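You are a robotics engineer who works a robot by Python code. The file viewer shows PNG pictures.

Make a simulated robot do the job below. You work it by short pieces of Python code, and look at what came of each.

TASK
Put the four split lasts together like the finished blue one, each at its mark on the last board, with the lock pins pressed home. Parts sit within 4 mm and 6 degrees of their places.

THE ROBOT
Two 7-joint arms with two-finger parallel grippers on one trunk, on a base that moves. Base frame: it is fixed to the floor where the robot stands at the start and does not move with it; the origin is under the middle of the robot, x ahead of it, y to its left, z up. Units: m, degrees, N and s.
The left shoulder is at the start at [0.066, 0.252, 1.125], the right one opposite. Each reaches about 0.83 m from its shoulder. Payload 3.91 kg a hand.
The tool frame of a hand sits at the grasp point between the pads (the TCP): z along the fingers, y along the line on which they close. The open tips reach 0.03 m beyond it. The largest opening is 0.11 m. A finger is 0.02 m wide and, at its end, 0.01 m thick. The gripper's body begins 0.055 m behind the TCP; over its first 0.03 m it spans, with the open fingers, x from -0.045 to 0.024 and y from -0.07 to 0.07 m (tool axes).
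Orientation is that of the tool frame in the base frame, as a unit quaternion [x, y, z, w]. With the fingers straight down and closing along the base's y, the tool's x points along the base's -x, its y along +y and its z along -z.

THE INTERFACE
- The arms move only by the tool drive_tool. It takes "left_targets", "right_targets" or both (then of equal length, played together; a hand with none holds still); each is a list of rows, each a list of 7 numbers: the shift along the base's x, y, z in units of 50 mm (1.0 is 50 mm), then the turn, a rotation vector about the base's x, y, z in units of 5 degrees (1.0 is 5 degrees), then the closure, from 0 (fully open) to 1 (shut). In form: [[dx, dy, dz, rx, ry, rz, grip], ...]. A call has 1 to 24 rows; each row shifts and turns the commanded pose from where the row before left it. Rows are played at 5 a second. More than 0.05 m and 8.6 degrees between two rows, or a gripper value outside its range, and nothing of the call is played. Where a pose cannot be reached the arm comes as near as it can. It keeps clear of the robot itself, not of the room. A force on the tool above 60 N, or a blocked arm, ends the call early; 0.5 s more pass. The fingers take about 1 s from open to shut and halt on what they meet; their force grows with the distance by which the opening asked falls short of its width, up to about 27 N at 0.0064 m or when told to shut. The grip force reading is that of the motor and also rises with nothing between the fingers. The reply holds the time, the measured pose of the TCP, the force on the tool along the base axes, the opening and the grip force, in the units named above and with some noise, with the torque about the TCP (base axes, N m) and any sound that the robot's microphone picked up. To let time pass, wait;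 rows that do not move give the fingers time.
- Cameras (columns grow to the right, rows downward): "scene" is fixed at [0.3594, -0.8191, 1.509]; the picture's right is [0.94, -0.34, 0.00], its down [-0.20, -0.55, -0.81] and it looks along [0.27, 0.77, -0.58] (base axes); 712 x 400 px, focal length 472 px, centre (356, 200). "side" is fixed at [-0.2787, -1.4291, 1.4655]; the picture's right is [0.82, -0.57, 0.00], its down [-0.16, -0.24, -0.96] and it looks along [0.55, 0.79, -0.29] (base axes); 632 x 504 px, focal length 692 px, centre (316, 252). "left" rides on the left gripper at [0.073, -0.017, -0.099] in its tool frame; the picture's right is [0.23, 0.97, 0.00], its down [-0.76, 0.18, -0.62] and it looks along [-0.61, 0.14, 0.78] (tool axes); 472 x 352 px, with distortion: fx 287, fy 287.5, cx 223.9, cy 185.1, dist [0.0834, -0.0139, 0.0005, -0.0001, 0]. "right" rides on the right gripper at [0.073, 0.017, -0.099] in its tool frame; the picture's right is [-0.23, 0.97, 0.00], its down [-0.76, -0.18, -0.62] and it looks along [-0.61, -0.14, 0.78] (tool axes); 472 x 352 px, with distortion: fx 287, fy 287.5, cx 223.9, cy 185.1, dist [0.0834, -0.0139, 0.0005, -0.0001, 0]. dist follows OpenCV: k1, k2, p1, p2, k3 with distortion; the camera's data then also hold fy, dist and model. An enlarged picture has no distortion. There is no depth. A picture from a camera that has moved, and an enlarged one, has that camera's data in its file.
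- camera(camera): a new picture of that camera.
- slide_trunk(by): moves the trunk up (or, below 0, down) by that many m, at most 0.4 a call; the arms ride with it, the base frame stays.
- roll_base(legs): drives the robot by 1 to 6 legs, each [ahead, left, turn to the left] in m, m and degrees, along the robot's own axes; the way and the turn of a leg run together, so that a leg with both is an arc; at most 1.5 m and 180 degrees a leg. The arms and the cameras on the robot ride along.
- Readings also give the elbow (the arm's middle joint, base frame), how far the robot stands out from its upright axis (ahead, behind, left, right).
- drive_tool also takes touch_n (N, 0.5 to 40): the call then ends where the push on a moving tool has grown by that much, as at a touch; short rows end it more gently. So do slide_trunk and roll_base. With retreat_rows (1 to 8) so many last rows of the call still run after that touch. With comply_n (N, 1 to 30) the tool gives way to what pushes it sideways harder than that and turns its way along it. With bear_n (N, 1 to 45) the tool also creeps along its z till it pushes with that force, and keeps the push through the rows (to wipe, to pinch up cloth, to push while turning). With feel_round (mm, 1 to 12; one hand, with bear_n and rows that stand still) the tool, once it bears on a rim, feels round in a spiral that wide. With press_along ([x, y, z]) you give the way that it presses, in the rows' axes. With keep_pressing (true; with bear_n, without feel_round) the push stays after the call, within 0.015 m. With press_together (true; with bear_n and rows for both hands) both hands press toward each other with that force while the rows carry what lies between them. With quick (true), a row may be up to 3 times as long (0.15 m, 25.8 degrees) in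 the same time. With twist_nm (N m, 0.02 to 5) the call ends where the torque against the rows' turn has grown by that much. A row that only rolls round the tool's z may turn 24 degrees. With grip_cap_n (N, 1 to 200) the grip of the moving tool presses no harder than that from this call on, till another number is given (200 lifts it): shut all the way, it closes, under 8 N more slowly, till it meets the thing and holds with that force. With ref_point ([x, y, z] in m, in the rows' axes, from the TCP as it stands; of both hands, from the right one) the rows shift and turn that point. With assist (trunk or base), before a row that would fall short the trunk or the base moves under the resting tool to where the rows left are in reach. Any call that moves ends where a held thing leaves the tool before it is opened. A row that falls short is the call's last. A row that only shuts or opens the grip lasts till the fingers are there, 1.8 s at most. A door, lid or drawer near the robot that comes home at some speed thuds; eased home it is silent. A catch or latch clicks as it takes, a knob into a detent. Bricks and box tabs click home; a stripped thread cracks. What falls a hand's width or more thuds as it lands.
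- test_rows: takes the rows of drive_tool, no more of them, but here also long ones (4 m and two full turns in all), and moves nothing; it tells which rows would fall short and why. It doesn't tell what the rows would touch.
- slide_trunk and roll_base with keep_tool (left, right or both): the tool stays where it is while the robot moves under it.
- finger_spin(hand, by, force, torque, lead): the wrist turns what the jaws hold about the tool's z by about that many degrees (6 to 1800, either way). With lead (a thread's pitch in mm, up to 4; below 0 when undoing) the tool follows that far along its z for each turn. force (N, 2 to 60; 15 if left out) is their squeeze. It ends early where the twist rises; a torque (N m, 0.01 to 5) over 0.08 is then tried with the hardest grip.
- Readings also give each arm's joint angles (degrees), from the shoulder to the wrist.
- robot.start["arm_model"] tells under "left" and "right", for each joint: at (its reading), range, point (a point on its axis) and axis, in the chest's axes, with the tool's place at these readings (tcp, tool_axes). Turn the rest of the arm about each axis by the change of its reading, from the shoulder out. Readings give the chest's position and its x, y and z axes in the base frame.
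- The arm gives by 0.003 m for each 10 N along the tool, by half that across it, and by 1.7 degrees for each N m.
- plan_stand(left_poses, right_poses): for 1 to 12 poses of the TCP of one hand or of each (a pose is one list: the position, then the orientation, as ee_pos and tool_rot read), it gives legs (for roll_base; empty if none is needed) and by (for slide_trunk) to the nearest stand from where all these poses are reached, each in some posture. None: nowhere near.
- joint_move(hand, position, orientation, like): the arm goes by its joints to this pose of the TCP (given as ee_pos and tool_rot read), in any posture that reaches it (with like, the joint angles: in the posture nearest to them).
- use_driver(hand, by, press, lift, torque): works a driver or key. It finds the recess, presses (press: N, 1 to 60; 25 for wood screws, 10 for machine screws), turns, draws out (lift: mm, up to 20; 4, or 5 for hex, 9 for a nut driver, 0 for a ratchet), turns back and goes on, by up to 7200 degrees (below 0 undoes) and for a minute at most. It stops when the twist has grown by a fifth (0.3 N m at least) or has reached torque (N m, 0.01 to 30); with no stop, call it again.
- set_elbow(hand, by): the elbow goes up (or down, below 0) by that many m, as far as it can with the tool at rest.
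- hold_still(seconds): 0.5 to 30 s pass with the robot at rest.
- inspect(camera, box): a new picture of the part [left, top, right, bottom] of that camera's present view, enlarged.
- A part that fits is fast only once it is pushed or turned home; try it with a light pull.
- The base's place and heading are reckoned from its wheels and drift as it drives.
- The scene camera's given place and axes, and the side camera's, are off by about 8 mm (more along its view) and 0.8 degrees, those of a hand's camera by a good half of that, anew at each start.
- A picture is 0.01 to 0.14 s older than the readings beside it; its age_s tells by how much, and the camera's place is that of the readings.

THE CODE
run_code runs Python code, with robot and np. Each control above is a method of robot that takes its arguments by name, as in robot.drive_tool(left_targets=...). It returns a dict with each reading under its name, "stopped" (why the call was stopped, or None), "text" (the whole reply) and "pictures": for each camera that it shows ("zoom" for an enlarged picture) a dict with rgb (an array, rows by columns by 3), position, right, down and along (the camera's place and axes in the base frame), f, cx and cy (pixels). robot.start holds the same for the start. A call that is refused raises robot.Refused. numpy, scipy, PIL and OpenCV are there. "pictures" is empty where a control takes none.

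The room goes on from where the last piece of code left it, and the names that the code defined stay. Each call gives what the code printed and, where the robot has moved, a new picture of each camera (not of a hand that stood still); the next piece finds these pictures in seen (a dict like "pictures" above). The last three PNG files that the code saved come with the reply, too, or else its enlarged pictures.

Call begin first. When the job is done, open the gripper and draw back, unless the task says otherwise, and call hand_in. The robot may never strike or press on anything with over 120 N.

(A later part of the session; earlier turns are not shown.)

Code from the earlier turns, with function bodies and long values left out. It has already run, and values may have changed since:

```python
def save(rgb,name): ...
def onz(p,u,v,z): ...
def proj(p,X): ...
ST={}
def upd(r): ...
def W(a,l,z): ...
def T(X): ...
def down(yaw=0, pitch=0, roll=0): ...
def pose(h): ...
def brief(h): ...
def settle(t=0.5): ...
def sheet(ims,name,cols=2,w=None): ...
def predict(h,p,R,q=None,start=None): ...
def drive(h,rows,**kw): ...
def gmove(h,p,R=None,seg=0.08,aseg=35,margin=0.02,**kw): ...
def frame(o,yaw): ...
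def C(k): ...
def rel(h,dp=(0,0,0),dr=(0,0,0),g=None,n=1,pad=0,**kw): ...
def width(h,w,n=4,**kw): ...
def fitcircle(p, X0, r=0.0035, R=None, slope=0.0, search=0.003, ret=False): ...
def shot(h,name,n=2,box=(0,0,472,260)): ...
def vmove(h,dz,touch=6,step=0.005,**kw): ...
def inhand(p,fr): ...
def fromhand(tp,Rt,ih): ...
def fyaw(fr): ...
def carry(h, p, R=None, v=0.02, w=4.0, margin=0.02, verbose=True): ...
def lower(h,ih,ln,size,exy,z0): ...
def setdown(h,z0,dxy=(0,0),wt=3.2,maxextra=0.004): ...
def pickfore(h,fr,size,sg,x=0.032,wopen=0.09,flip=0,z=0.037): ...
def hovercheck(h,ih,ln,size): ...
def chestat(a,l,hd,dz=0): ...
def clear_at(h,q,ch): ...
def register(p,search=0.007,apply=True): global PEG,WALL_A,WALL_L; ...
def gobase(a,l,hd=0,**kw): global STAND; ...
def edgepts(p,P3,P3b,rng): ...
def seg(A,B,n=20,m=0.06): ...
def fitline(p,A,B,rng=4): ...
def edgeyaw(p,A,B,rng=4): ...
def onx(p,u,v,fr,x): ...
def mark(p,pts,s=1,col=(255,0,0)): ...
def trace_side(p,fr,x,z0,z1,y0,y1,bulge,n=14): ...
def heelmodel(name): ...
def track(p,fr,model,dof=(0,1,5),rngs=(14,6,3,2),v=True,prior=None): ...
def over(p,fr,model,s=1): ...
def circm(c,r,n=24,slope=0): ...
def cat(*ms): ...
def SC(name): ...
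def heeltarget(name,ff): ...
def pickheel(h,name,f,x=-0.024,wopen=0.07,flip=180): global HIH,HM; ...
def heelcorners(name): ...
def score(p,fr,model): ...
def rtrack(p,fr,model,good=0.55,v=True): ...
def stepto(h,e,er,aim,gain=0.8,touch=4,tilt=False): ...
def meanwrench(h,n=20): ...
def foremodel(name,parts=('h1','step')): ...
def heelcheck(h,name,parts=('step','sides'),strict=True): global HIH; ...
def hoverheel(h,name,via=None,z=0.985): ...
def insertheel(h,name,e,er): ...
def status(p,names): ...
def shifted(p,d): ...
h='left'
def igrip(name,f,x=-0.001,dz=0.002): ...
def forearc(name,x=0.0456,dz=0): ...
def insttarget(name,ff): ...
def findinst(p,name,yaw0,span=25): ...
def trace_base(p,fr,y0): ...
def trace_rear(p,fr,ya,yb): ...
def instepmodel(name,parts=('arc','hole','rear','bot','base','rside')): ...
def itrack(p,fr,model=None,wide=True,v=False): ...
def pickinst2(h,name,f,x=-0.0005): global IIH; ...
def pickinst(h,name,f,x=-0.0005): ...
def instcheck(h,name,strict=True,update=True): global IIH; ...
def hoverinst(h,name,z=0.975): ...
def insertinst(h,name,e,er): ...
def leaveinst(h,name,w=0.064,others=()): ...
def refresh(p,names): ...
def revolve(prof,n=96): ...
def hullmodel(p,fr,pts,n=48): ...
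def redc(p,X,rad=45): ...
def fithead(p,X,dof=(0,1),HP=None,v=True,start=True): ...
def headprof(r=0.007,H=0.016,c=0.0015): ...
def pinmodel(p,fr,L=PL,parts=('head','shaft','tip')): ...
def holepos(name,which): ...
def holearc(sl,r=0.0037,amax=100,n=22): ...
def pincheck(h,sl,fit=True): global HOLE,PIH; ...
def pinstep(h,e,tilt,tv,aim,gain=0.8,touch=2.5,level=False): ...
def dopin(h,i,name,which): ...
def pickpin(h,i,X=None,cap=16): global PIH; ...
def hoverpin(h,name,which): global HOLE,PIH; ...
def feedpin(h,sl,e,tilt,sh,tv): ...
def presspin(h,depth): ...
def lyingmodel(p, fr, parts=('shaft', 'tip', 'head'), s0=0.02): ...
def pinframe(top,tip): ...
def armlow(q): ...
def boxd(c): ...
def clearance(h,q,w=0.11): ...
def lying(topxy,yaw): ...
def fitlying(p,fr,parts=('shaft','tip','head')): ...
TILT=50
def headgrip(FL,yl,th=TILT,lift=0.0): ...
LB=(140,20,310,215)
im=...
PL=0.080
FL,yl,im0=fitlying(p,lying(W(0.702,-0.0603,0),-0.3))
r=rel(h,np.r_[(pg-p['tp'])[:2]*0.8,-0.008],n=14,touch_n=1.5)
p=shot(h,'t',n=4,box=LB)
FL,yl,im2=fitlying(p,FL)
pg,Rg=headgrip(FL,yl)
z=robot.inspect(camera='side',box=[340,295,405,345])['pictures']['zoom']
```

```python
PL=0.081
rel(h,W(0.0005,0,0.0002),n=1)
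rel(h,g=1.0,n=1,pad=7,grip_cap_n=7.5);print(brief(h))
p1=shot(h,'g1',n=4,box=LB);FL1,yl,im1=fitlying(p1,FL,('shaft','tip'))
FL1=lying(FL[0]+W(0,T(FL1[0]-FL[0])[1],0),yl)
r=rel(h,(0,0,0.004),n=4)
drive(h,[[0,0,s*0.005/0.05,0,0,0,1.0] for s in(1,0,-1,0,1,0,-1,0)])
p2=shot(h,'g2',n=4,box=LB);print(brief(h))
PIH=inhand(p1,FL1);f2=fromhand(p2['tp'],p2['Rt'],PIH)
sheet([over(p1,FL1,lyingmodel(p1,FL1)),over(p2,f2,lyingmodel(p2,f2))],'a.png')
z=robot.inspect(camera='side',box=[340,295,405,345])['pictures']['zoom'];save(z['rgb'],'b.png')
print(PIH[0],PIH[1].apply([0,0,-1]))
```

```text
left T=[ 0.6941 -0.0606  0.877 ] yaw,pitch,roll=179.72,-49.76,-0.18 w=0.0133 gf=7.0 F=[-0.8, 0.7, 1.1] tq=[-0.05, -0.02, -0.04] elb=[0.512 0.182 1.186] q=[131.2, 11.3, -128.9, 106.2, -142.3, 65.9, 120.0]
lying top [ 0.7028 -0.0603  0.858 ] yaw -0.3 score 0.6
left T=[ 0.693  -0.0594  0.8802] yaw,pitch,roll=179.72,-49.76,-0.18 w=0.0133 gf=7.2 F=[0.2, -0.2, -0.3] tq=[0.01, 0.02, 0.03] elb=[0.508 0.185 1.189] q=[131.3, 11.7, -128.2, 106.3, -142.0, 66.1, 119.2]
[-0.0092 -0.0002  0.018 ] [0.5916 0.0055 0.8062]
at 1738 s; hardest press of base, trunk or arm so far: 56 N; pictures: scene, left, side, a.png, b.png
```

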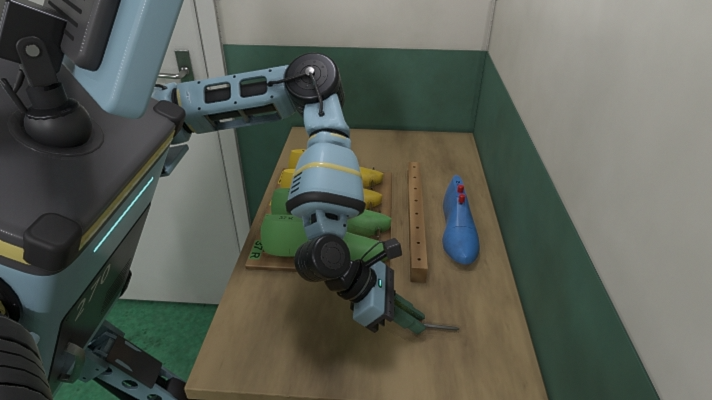

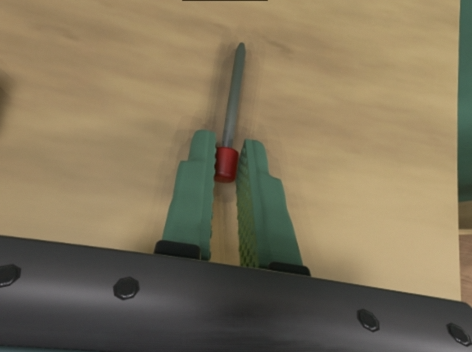

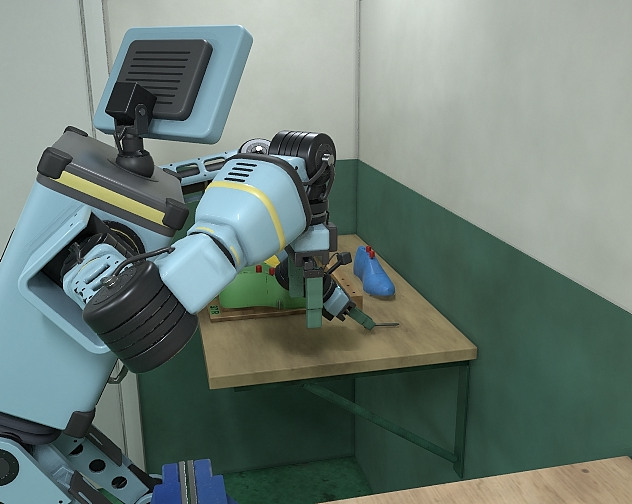

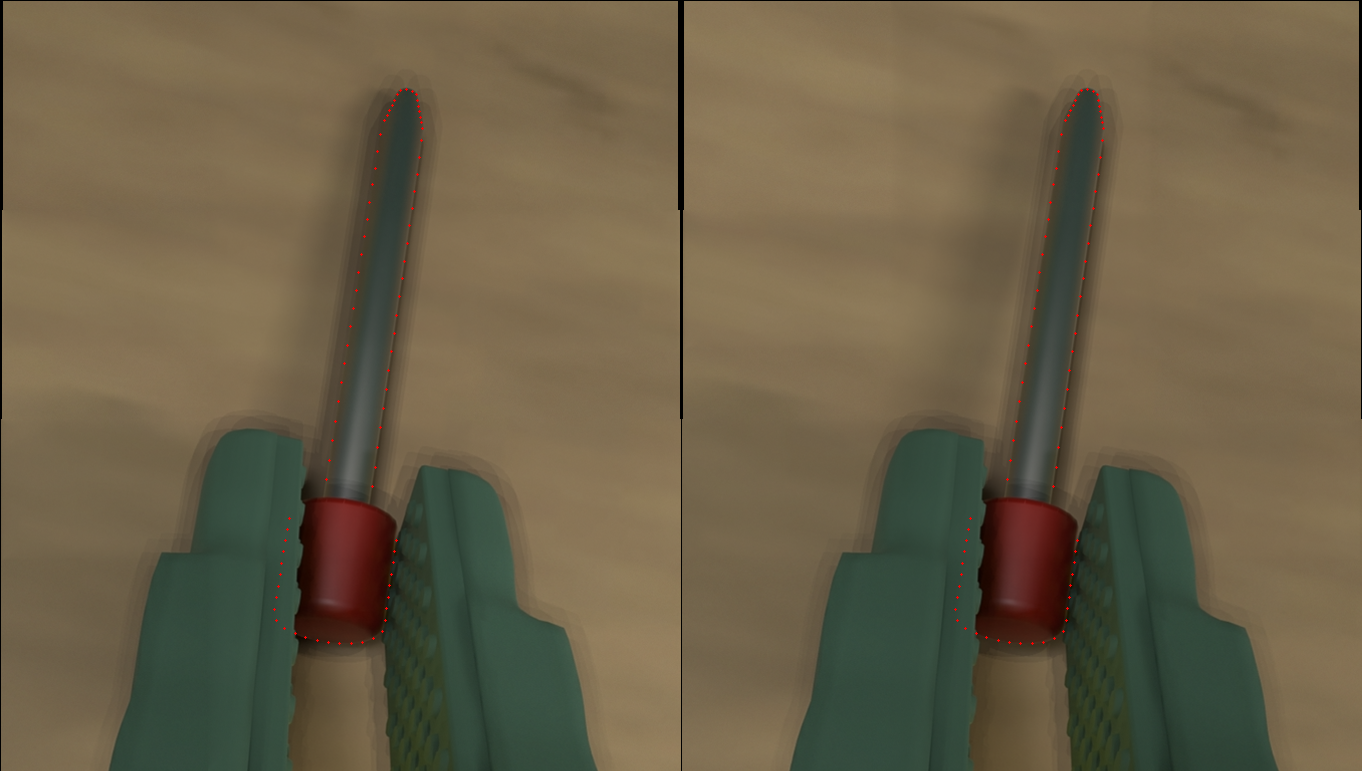

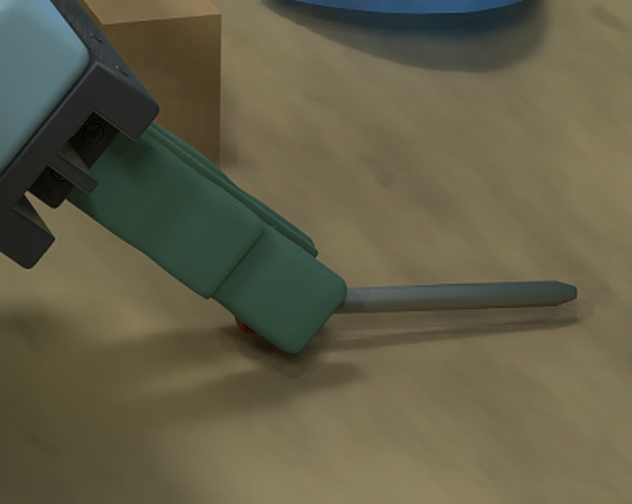

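```python
tvt=PIH[0]+PIH[1].apply([0,0,-PL]);ang=np.degrees(np.arctan2(*PIH[1].apply([0,0,-1])[[0,2]]));print(tvt,ang)
p0,R0=pose(h);tip0=T(p0+R0.apply(tvt));print(tip0)
way=[]
for s in np.linspace(0,1,13)[1:]:
    R=down(180-120*s**1.3,-50+(50+ang)*s);tp=np.array([tip0[0]+(0.70-tip0[0])*s,tip0[1]+(-0.02-tip0[1])*s,0.858]);way.append((W(*tp)-R.apply(tvt),R))
q=None;st=None
for pw,Rw in way:
    c,q=predict(h,pw,Rw,q=q,start=st);st=(pw,Rw);print(T(pw).round(3),round(float(c[0]),3),c[1],q.round(0))
```

```text
[0.0387 0.0002 0.0833] 36.273267129816226
[ 0.7816 -0.0598  0.8559]
[ 0.69  -0.049  0.893] 0.032 body [ 135.   16. -128.  108. -134.   57.  109.]
[ 0.69  -0.037  0.903] 0.027 body [ 140.   19. -130.  107. -122.   47.   94.]
[ 0.692 -0.025  0.913] 0.045 body [ 143.   20. -132.  103. -103.   40.   71.]
[ 0.696 -0.014  0.922] 0.058 body [ 143.   22. -131.   98.  -84.   42.   43.]
[ 0.702 -0.007  0.929] 0.055 body [ 141.   22. -126.   90.  -72.   51.   21.]
[ 0.709 -0.003  0.936] 0.062 body [ 138.   19. -123.   82.  -66.   62.    3.]
[ 0.715 -0.003  0.942] 0.059 body [ 137.   15. -122.   74.  -63.   71.  -11.]
[ 0.718 -0.007  0.946] 0.068 body [ 136.   10. -122.   67.  -64.   79.  -23.]
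[ 0.719 -0.014  0.948] 0.083 body [ 136.    5. -123.   64.  -67.   84.  -32.]
[ 0.714 -0.022  0.95 ] 0.105 body [ 137.    1. -125.   65.  -71.   86.  -40.]
[ 0.705 -0.03   0.95 ] 0.129 body [ 139.   -1. -127.   71.  -77.   85.  -44.]
[ 0.691 -0.036  0.948] 0.119 body [ 142.   -3. -130.   81.  -84.   82.  -45.]
at 1738 s; hardest press of base, trunk or arm so far: 56 N; pictures: none, as the robot has not moved
```

```python
way=[]
for s in np.linspace(0,1,13)[1:]:
    R=down(180-120*s**1.3,-50+(50+ang)*s);tp=np.array([tip0[0]+(0.705-tip0[0])*s,tip0[1]-0.02*np.sin(np.pi*s)+(-0.01-tip0[1])*s**3,0.859]);way.append((W(*tp)-R.apply(tvt),R))
for pw,Rw in way: carry(h,pw,Rw,v=0.006,w=2.5,verbose=False)
print(brief(h))
p=shot(h,'t',n=4,box=LB);f2=fromhand(p['tp'],p['Rt'],PIH);save(over(p,f2,lyingmodel(p,f2)),'a.png');print(T(f2[0]),T(f2[1].apply([0,0,1])))
z=robot.inspect(camera='side',box=[325,265,405,335])['pictures']['zoom'];save(z['rgb'],'b.png')
```

```text
left T=[ 0.6965 -0.0249  0.9485] yaw,pitch,roll=59.53,36.38,0.30 w=0.013 gf=6.9 F=[-0.6, -0.9, -0.1] tq=[0.0, 0.02, 0.01] elb=[0.503 0.12  1.239] q=[137.4, 0.9, -125.3, 80.8, -89.5, 85.6, -46.1]
[ 0.7065 -0.009   0.9391] [ 0.008  -0.0062  0.9999]
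at 1761 s; hardest press of base, trunk or arm so far: 56 N; pictures: scene, left, side, a.png, b.png
```

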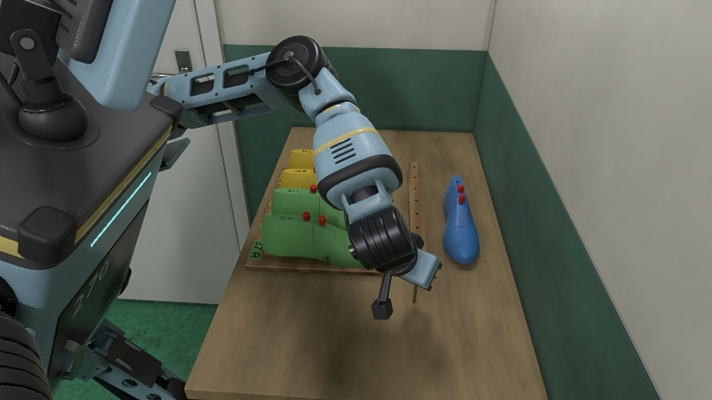

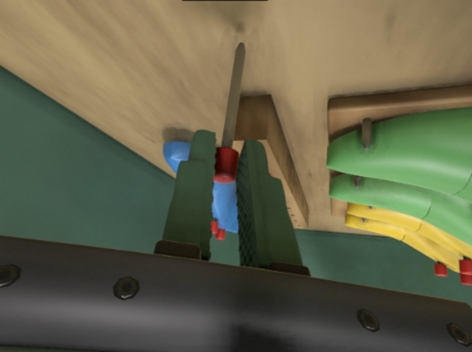

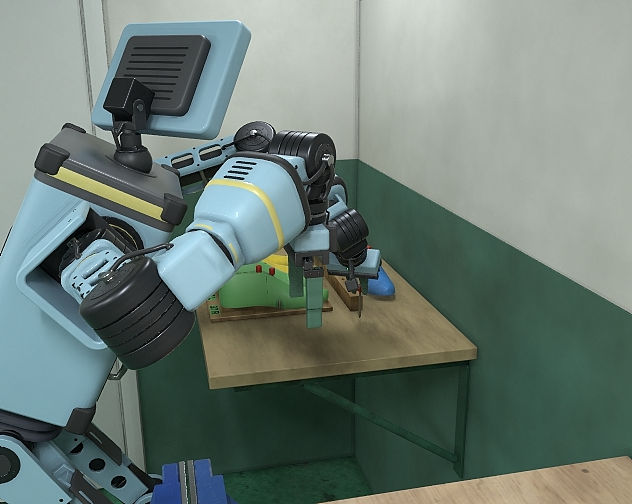

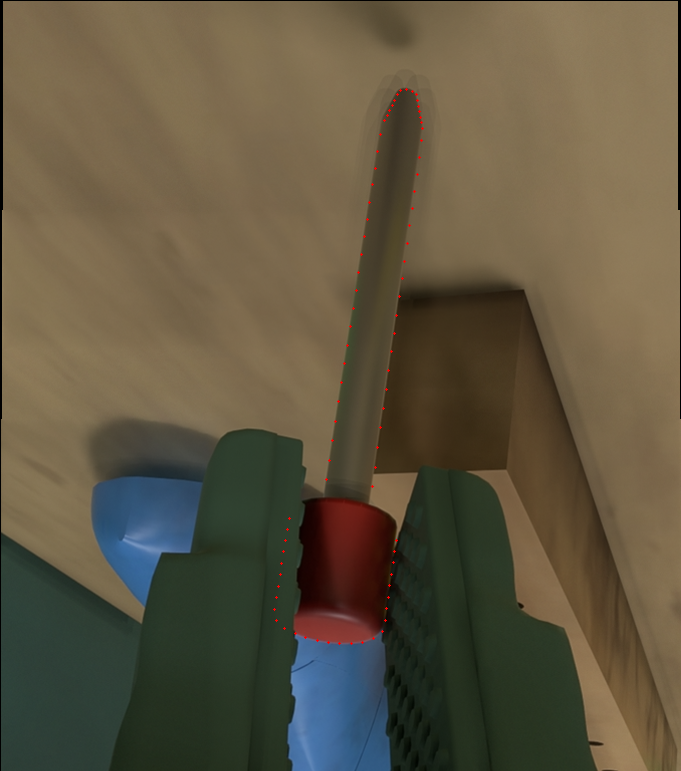

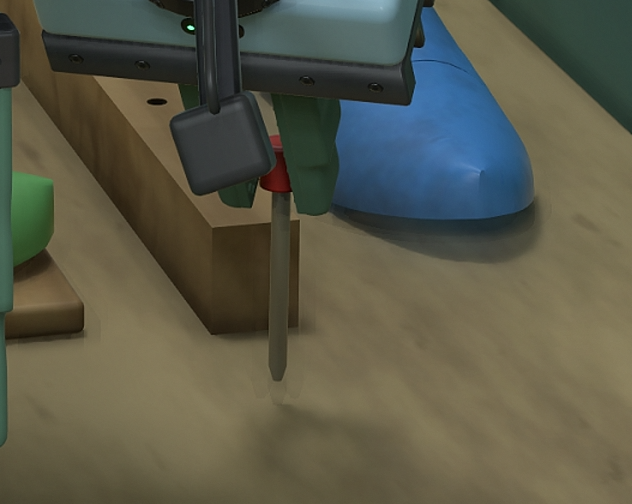

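```python
R2=down(60,ang);RH=W(0.7165,0.0785,0.8900)
def tipto(X,v=0.005,verbose=False): carry(h,X-R2.apply(tvt),R2,v=v,w=2,verbose=verbose)
tipto(W(0.712,0.02,0.872));tipto(W(0.714,0.035,0.903));tipto(RH+[0,0,0.013],verbose=True)
LB2=(170,0,300,195)
def rackcheck(full=True):
    global RHm
    p=shot(h,'t',n=4,box=LB2);f=fromhand(p['tp'],p['Rt'],PIH);m=lyingmodel(p,f,('shaft','tip'));sp=score(p,f,m);tip=f[0]+f[1].apply([0,0,-PL])
    c=T(p['position']-RH);Rc=frame([0,0,0],np.degrees(np.arctan2(c[1],c[0])))[1]
    if full: X,r_,e_=fitcircle(p,RH,0.0036,search=0.005,ret=True);RHm=X;A=circm([0,0,0],0.0036)
    else: A=holearc(0,0.0036,95);q=track(p,(RHm,Rc),A,(0,1),rngs=(8,4,2),v=False);X=q[0];r_=e_=score(p,q,A)
    e=T(tip-X)*1000;ax=T(f[1].apply([0,0,1]));tilt=np.degrees([-ax[1],ax[0]])
    print('tip-hole',e.round(2),'tilt',tilt.round(2),'pin',round(sp,2),'hole',(T(X-RH)*1000).round(1),r_,e_,'F',ST[h+'_mean force'],ST[h+'_gripper_width'])
    return mark(p,np.vstack([f[0]+f[1].apply(m[0]),X+Rc.apply(A[0])])),e,tilt,T(tip-p['tp'])
im,e,tilt,tv=rackcheck();ims=[im]
r=pinstep(h,e,tilt,tv,[0,0,7],touch=1.5,level=True);im,e,tilt,tv=rackcheck();ims.append(im)
r=pinstep(h,e,tilt,tv,[0,0,3],touch=1.5);im,e,tilt,tv=rackcheck(False);ims.append(im)
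sheet(ims,'a.png',cols=3)
z=robot.inspect(camera='side',box=[330,265,385,315])['pictures']['zoom'];save(z['rgb'],'b.png')
```

```text
left T=[0.7067 0.0611 0.9915] yaw,pitch,roll=59.40,36.07,0.57 w=0.013 gf=6.7 F=[1.0, 0.5, 0.4] tq=[-0.01, -0.02, 0.01] elb=[0.487 0.198 1.261] q=[143.6, 14.6, -124.8, 89.2, -92.2, 86.5, -52.2] err=2.5
tip-hole [ 1.39  2.52 11.58] tilt [0.23 0.66] pin 0.33 hole [-2.4 -3.6  0. ] 3.56 0.006 F [-0.48, 0.14, 0.03] 0.013
tip-hole [-0.37 -1.2   8.27] tilt [0.29 0.08] pin 0.32 hole [-0.8 -2.4  0. ] 3.59 0.005 F [0.02, -0.03, 0.13] 0.013
tip-hole [0.06 1.01 2.41] tilt [ 0.26 -0.03] pin 0.3 hole [-1.5 -3.   0. ] 0.9865020054212604 0.9865020054212604 F [-0.05, 0.03, -0.21] 0.013
at 1773 s; hardest press of base, trunk or arm so far: 56 N; pictures: scene, left, side, a.png, b.png
```

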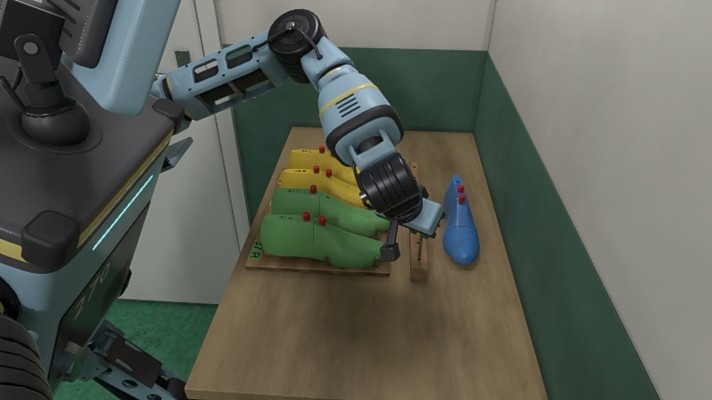

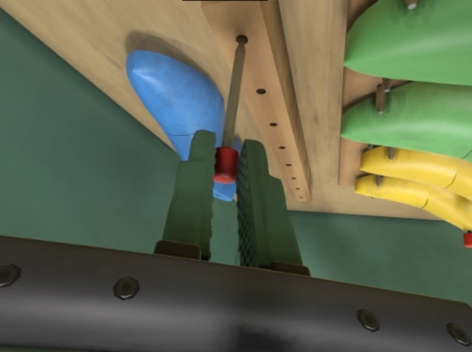

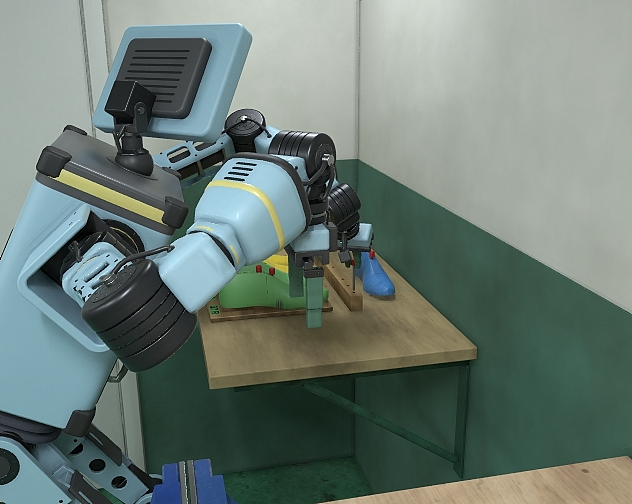

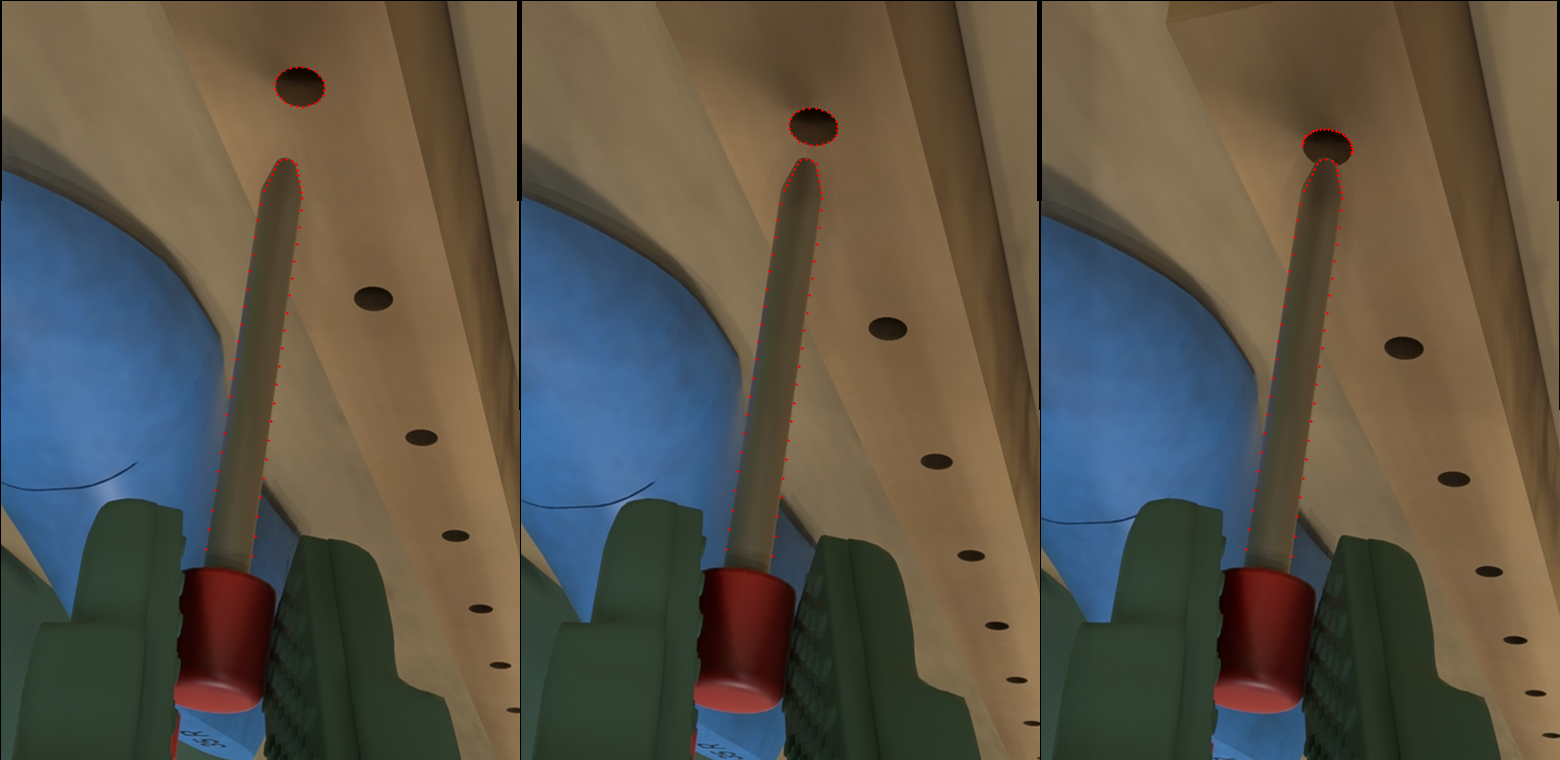

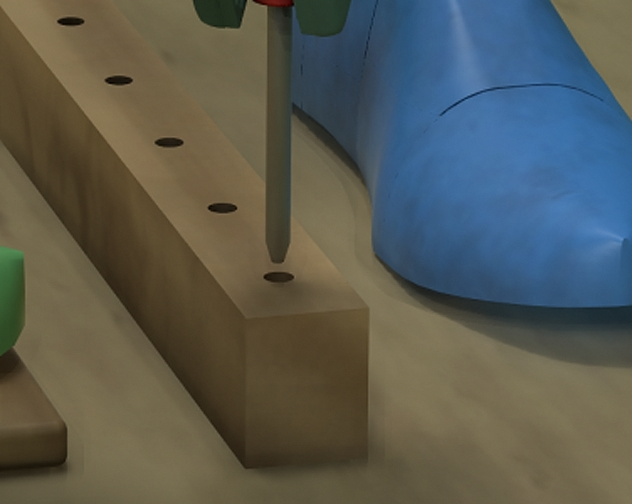

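```python
RH=W(0.7165,0.0785,0.888);p=C('t');RHm=onz(p,*proj(p,RHm)[0],0.888)
im,e,tilt,tv=rackcheck(False);ims=[]
for aim in([0,0,1.5],[0,0,-3],[0,0,-9]):
    r=pinstep(h,e,tilt,tv,aim,gain=0.7,touch=1.5);im,e,tilt,tv=rackcheck(False);ims.append(im)
    if r['stopped'] or np.abs(ST[h+'_mean force']).max()>1.2: break
sheet(ims,'a.png',cols=3)
z=robot.inspect(camera='side',box=[330,265,385,315])['pictures']['zoom'];save(z['rgb'],'b.png')
```

```text
tip-hole [-0.79 -0.98  4.41] tilt [ 0.26 -0.03] pin 0.29 hole [-0.6 -1.   0. ] 0.9787106273612252 0.9787106273612252 F [-0.04, 0.24, -0.34] 0.013
tip-hole [ 0.16 -0.18  1.33] tilt [0.21 0.05] pin 0.3 hole [-1.6 -1.1  0. ] 0.9695773585639632 0.9695773585639632 F [0.23, -0.22, -0.24] 0.013
tip-hole [-0.4   0.93 -3.47] tilt [0.28 0.03] pin 0.28 hole [-0.4 -1.8  0. ] 0.985893778819128 0.985893778819128 F [0.26, -0.04, -0.27] 0.013
tip-hole [-0.72  0.   -8.66] tilt [ 0.29 -0.01] pin 0.33 hole [-0.9 -1.6  0. ] 0.25065177072535855 0.25065177072535855 F [0.0, 0.13, -0.13] 0.0131
at 1778 s; hardest press of base, trunk or arm so far: 56 N; pictures: scene, left, side, a.png, b.png
```

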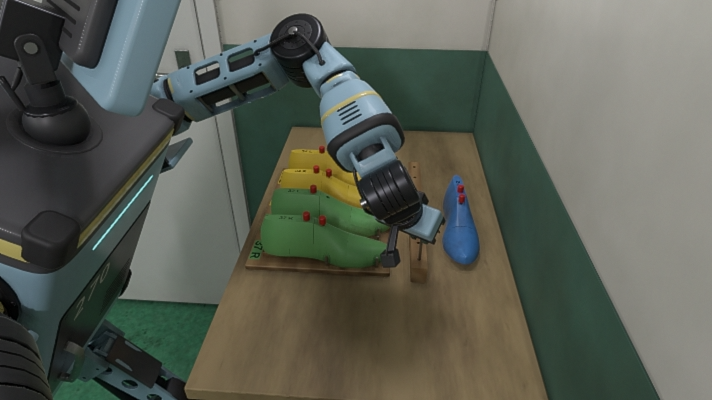

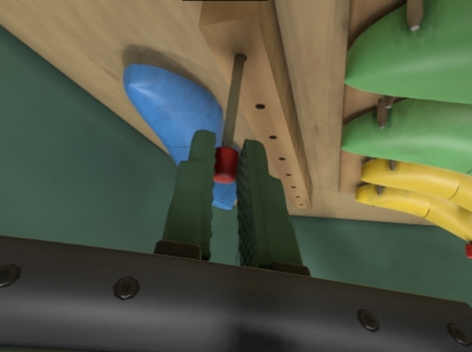

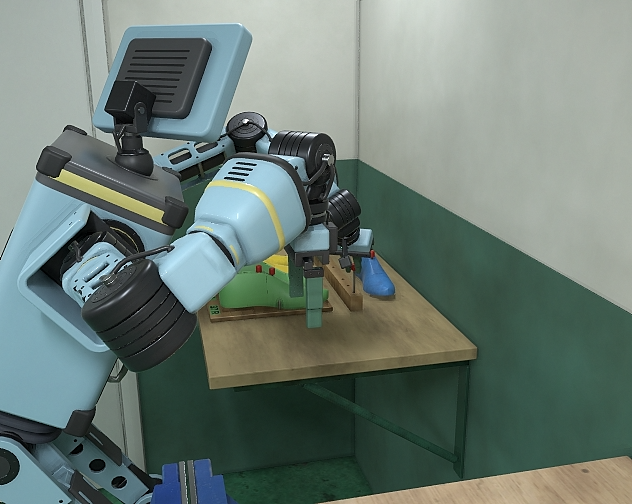

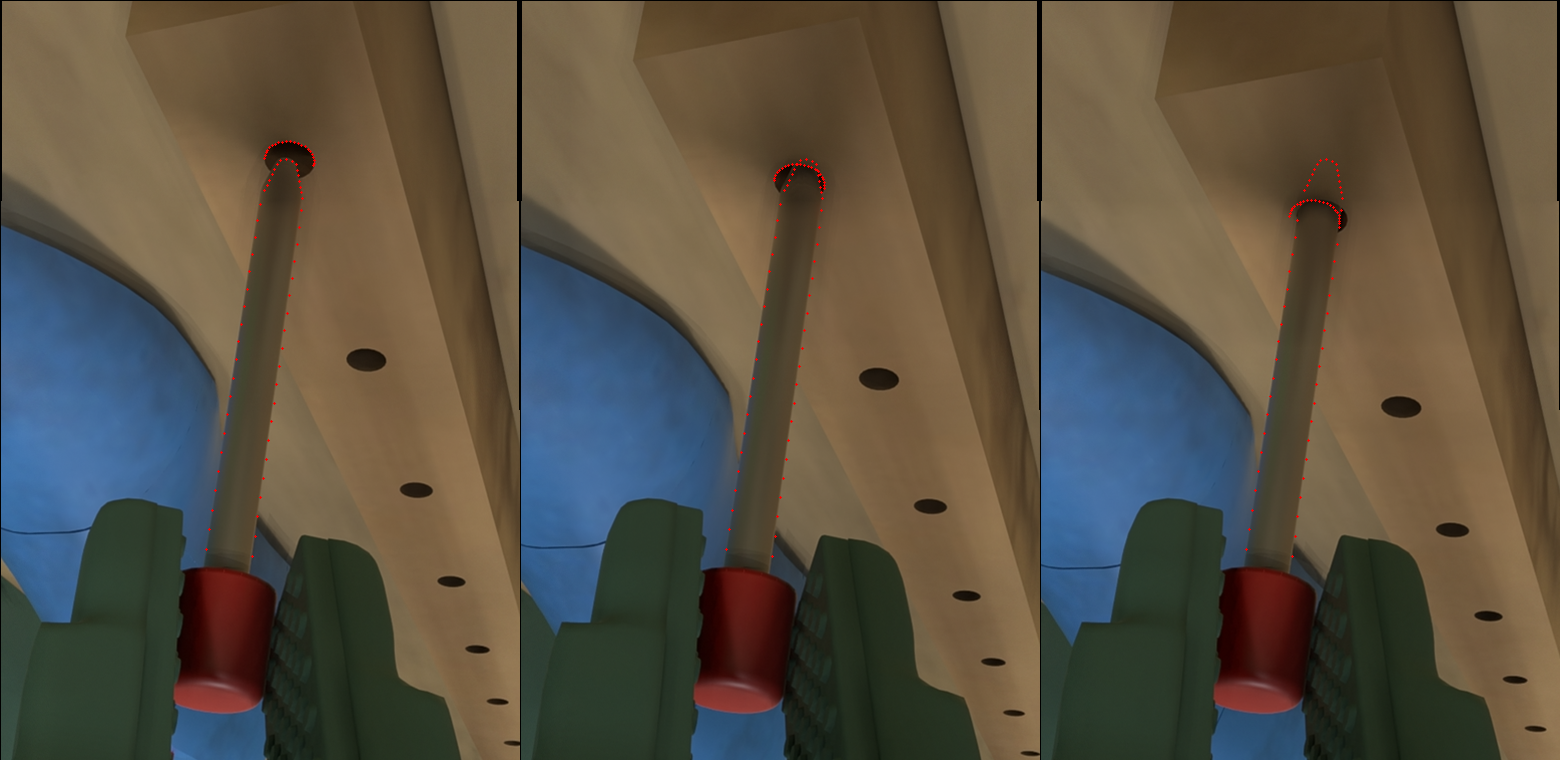

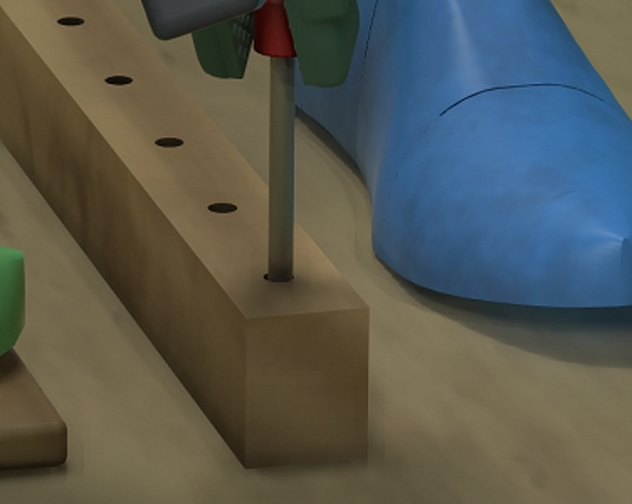

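```python
r=rel(h,W(-0.0005,0.0002,-0.013),n=10,touch_n=2);print(brief(h))
if not r['stopped']: r=rel(h,W(0,0,-0.013),n=10,touch_n=2);print(brief(h))
width(h,0.03,n=6);settle(1.0)
p,R=pose(h);r=rel(h,-R.apply([0,0,0.03])+[0,0,0.01],n=10,touch_n=3);assert not r['stopped']
z=robot.inspect(camera='side',box=[330,265,385,315])['pictures']['zoom'];save(z['rgb'],'b.png')
gmove(h,W(0.69,0.04,1.01),down(60,ang),step=0.02)
gmove(h,W(0.70,0.06,1.015),down(110,10));gmove(h,W(0.716,0.0785,1.012),down(180))
print(clearance(h,ST[h+'_joint angles']))
```

```text
left T=[0.7067 0.0608 0.9567] yaw,pitch,roll=59.81,36.54,-0.10 w=0.0132 gf=7.0 F=[0.2, 0.3, -0.1] tq=[0.01, 0.01, -0.01] elb=[0.494 0.192 1.24 ] q=[140.2, 14.0, -126.2, 89.6, -95.1, 84.4, -48.9]
  >> stopped in row 6 (left hand): the force on the tool changed by as much as was asked; the commanded pose now lies on the row's line, as far along as the tool got ["stopped in row 6 (left hand): the force on the tool changed by as much as was asked; the commanded pose now lies on the row's line, as far along as the tool got"]
left T=[0.7077 0.0602 0.9509] yaw,pitch,roll=59.81,36.54,-0.10 w=0.0132 gf=6.9 F=[-0.4, -0.5, -0.5] tq=[0.01, 0.03, 0.02] elb=[0.497 0.193 1.24 ] q=[139.6, 13.8, -126.4, 89.4, -95.5, 84.1, -48.7]
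width 0.0302 gf 0.0 F [-0.3, -0.2, 0.9]
left T=[0.6894 0.0402 1.012 ] yaw,pitch,roll=60.24,36.12,-0.35 w=0.0302 gf=0.1 F=[-0.2, 0.3, -0.7] tq=[0.0, 0.0, -0.01] elb=[0.485 0.191 1.271] q=[145.2, 13.6, -121.9, 91.5, -90.5, 89.5, -49.4] err=2.1mm 0.32deg
left T=[0.7012 0.0613 1.0147] yaw,pitch,roll=109.94,9.57,0.04 w=0.0302 gf=0.0 F=[-0.3, -0.2, -0.5] tq=[0.01, 0.0, 0.01] elb=[0.485 0.237 1.24 ] q=[140.9, 21.7, -115.5, 75.9, -68.5, 89.3, -22.5] err=1.8mm 0.43deg
left T=[0.7178 0.0778 1.0123] yaw,pitch,roll=179.93,-0.13,0.09 w=0.0302 gf=0.0 F=[-0.1, 0.2, 0.1] tq=[-0.04, 0.04, 0.01] elb=[0.475 0.26  1.25 ] q=[143.9, 25.6, -121.3, 76.5, -62.1, 78.3, 41.4] err=1.9mm 0.18deg
(np.float64(0.08611131896286082), 'hand')
at 1795 s; hardest press of base, trunk or arm so far: 56 N; pictures: scene, left, side, b.png
```

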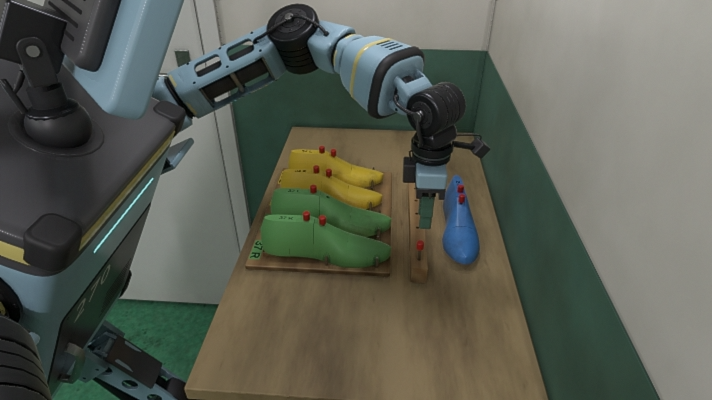

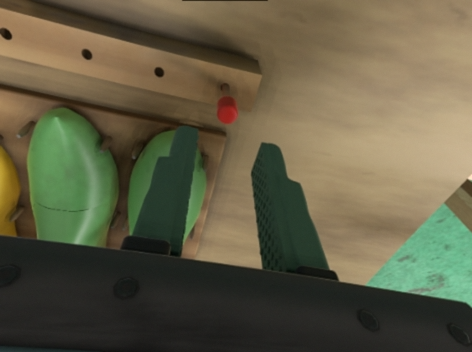

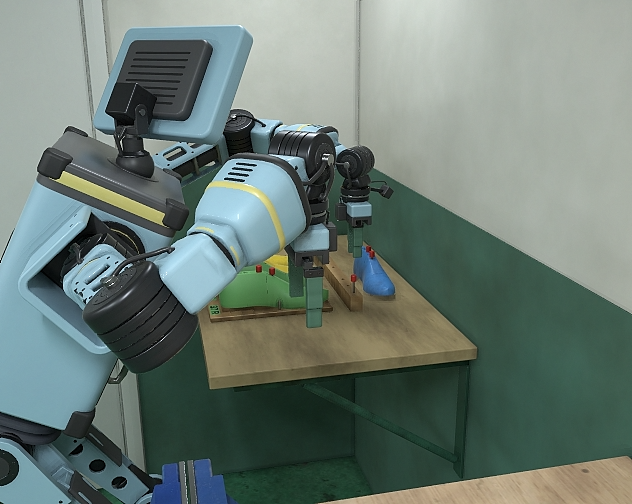

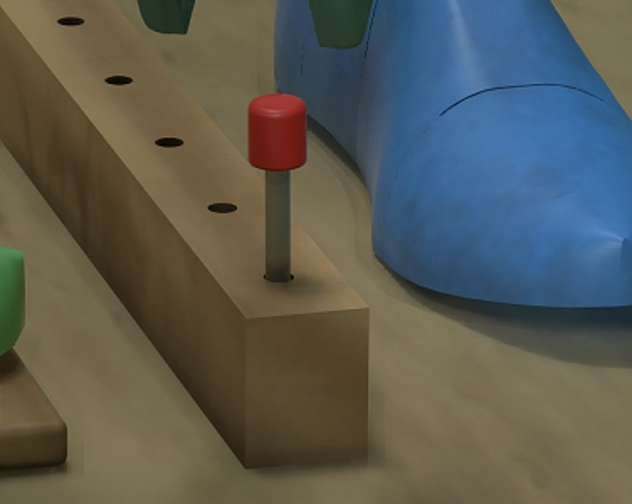

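```python
PL=0.079
print(dopin(h,0,'37L','inst'))
z=robot.inspect(camera='scene',box=[245,135,415,275])['pictures']['zoom'];save(z['rgb'],'b.png')
```

```text
left T=[0.7167 0.0795 1.01  ] yaw,pitch,roll=179.70,-0.02,0.11 w=0.0302 gf=0.0 F=[0.5, 0.1, 0.5] tq=[0.02, 0.01, 0.01] elb=[0.47  0.264 1.252] q=[143.8, 26.0, -121.4, 77.3, -62.4, 78.0, 41.7] err=1.2mm 0.32deg
width 0.0322 gf 0.0 F [0.1, -1.2, 0.3]
head [0.7132 0.0766 0.931 ] d [-2.9  -1.88  0.  ] 0.73
  to head [-0.05  0.16 -1.3 ] 0.59
  to head [-0.47  0.05 -0.82] 0.62
width 0.0132 gf 15.4 F [0.1, 0.23, -0.19] tq [-0.03, -0.02, 0.0]
left T=[0.7144 0.0755 0.9518] yaw,pitch,roll=179.70,-0.00,0.00 w=0.0132 gf=15.3 F=[0.0, -0.5, 0.3] tq=[0.02, 0.01, -0.02] elb=[0.481 0.263 1.223] q=[138.4, 26.0, -122.4, 79.1, -66.3, 72.5, 43.8]
head shift px [3.5 3.8] 0.0132
left T=[0.7139 0.0765 0.9817] yaw,pitch,roll=179.81,-0.11,-0.02 w=0.0132 gf=15.8 F=[0.5, 0.0, -0.2] tq=[0.01, -0.03, 0.0] elb=[0.476 0.263 1.239] q=[140.9, 26.2, -121.7, 78.8, -64.6, 75.0, 43.2]
left T=[0.5248 0.2094 1.0376] yaw,pitch,roll=-179.85,0.11,0.02 w=0.0132 gf=15.3 F=[-0.7, 0.0, -0.5] tq=[0.04, 0.0, 0.03] elb=[0.317 0.436 1.204] q=[151.5, 67.9, -111.0, 122.8, -73.8, 92.5, 53.2] err=1.9
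pin fit 0.7 [-0.19 -0.56 -0.01] [ 1.7  -2.07  0.02]
hole [ 0.03 -0.78 -0.02] 3.72 0.023
  tip-hole [ 3.49  4.47 20.69] tilt(roll,pitch) [ 1.64 -1.87] pin 0.68 [-0.   -0.02] hole 0.94 [ 0.1 -0. ] F [ 0.3 -0.3 -0.4] w 0.0132
  tip-hole [ 1.53  1.49 14.99] tilt(roll,pitch) [ 0.65 -0.56] pin 0.7 [ 0.03 -0.03] hole 0.92 [-0.1 -0.1] F [-0.  -0.1 -0.4] w 0.0132
  tip-hole [-0.36  0.25  7.76] tilt(roll,pitch) [ 0.65 -0.54] pin 0.7 [ 0.01 -0.03] hole 0.95 [0.9 0.4] F [-0.1 -0.1 -0.5] w 0.0132
  tip-hole [-0.2  -0.23  5.58] tilt(roll,pitch) [ 0.61 -0.57] pin 0.7 [ 0.   -0.04] hole 0.93 [-0.2  1.1] F [ 0.1  0.  -0.1] w 0.0132
  tip-hole [-0.05  0.67 -2.43] tilt(roll,pitch) [ 0.6  -0.57] pin 0.72 [-0.   -0.04] hole 0.88 [0.3 0.8] F [-0.1  0.1 -0.3] w 0.0132
  tip-hole [ -0.42  -0.57 -11.59] tilt(roll,pitch) [ 0.63 -0.54] pin 0.65 [-0.9  -0.31] hole 0.8 [1.2 0.4] F [-0.3  0.3 -0.3] w 0.0132
  tip-hole [ -0.07  -0.49 -16.96] tilt(roll,pitch) [ 0.67 -0.59] pin 0.49 [ 0.06 -0.11] hole 0.77 [0.4 0.3] F [-0.3  0.2 -0.3] w 0.0132
  tip-hole [ -0.22  -0.15 -22.94] tilt(roll,pitch) [ 0.67 -0.67] pin 0.43 [-1.13  0.26] hole 0.9 [1.2 0.6] F [0.6 0.6 2.4] w 0.0132
  tip-hole [ -0.26  -0.04 -27.97] tilt(roll,pitch) [ 0.65 -0.64] pin 0.43 [-1.06  0.27] hole 0.9 [ 0.1 -0.3] F [0.  0.4 2.4] w 0.0132
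  tip-hole [  0.09   0.16 -30.87] tilt(roll,pitch) [ 0.71 -0.67] pin 0.37 [-0.07  0.3 ] hole 0.84 [0.4 0.1] F [-1.   1.2  8.2] w 0.0132
width 0.0262 gf 0.1 F [0.0, 0.3, 0.7]
top after release ~ 48 0.56 was 48.1
width 0.0 gf 3.4 F [0.9, 0.0, 0.2]
  >> None ['heard: snap']
[(52.1, -0.3, -0.0, 0.1), (51.9, -0.1, 0.4, 8.9), (48.6, -1.1, 0.3, 7.8), (43.2, -0.8, 0.4, 7.7), (40.6, -0.8, 0.6, 7.3), (37.3, 0.0, 0.8, 7.9), (33.7, -1.3, 0.5, 8.3), (29.9, -0.5, 0.6, 8.5), (27.0, -0.5, 1.8, 8.1), (20.2, -1.0, 0.5, 5.3), (20.1, -1.0, 1.4, 12.4), (20.0, -2.1, 2.4, 19.2)]
snap at 0.9855 end 0.9853
left T=[0.5223 0.2065 1.0135] yaw,pitch,roll=179.46,-0.18,0.31 w=0.0 gf=3.5 F=[0.9, 0.2, 0.0] tq=[-0.03, -0.01, 0.0] elb=[0.32  0.441 1.195] q=[147.2, 68.7, -109.9, 124.6, -76.8, 90.4, 53.8]
True
at 1867 s; hardest press of base, trunk or arm so far: 56 N; pictures: scene, left, side, c.png, a.png, b.png
```

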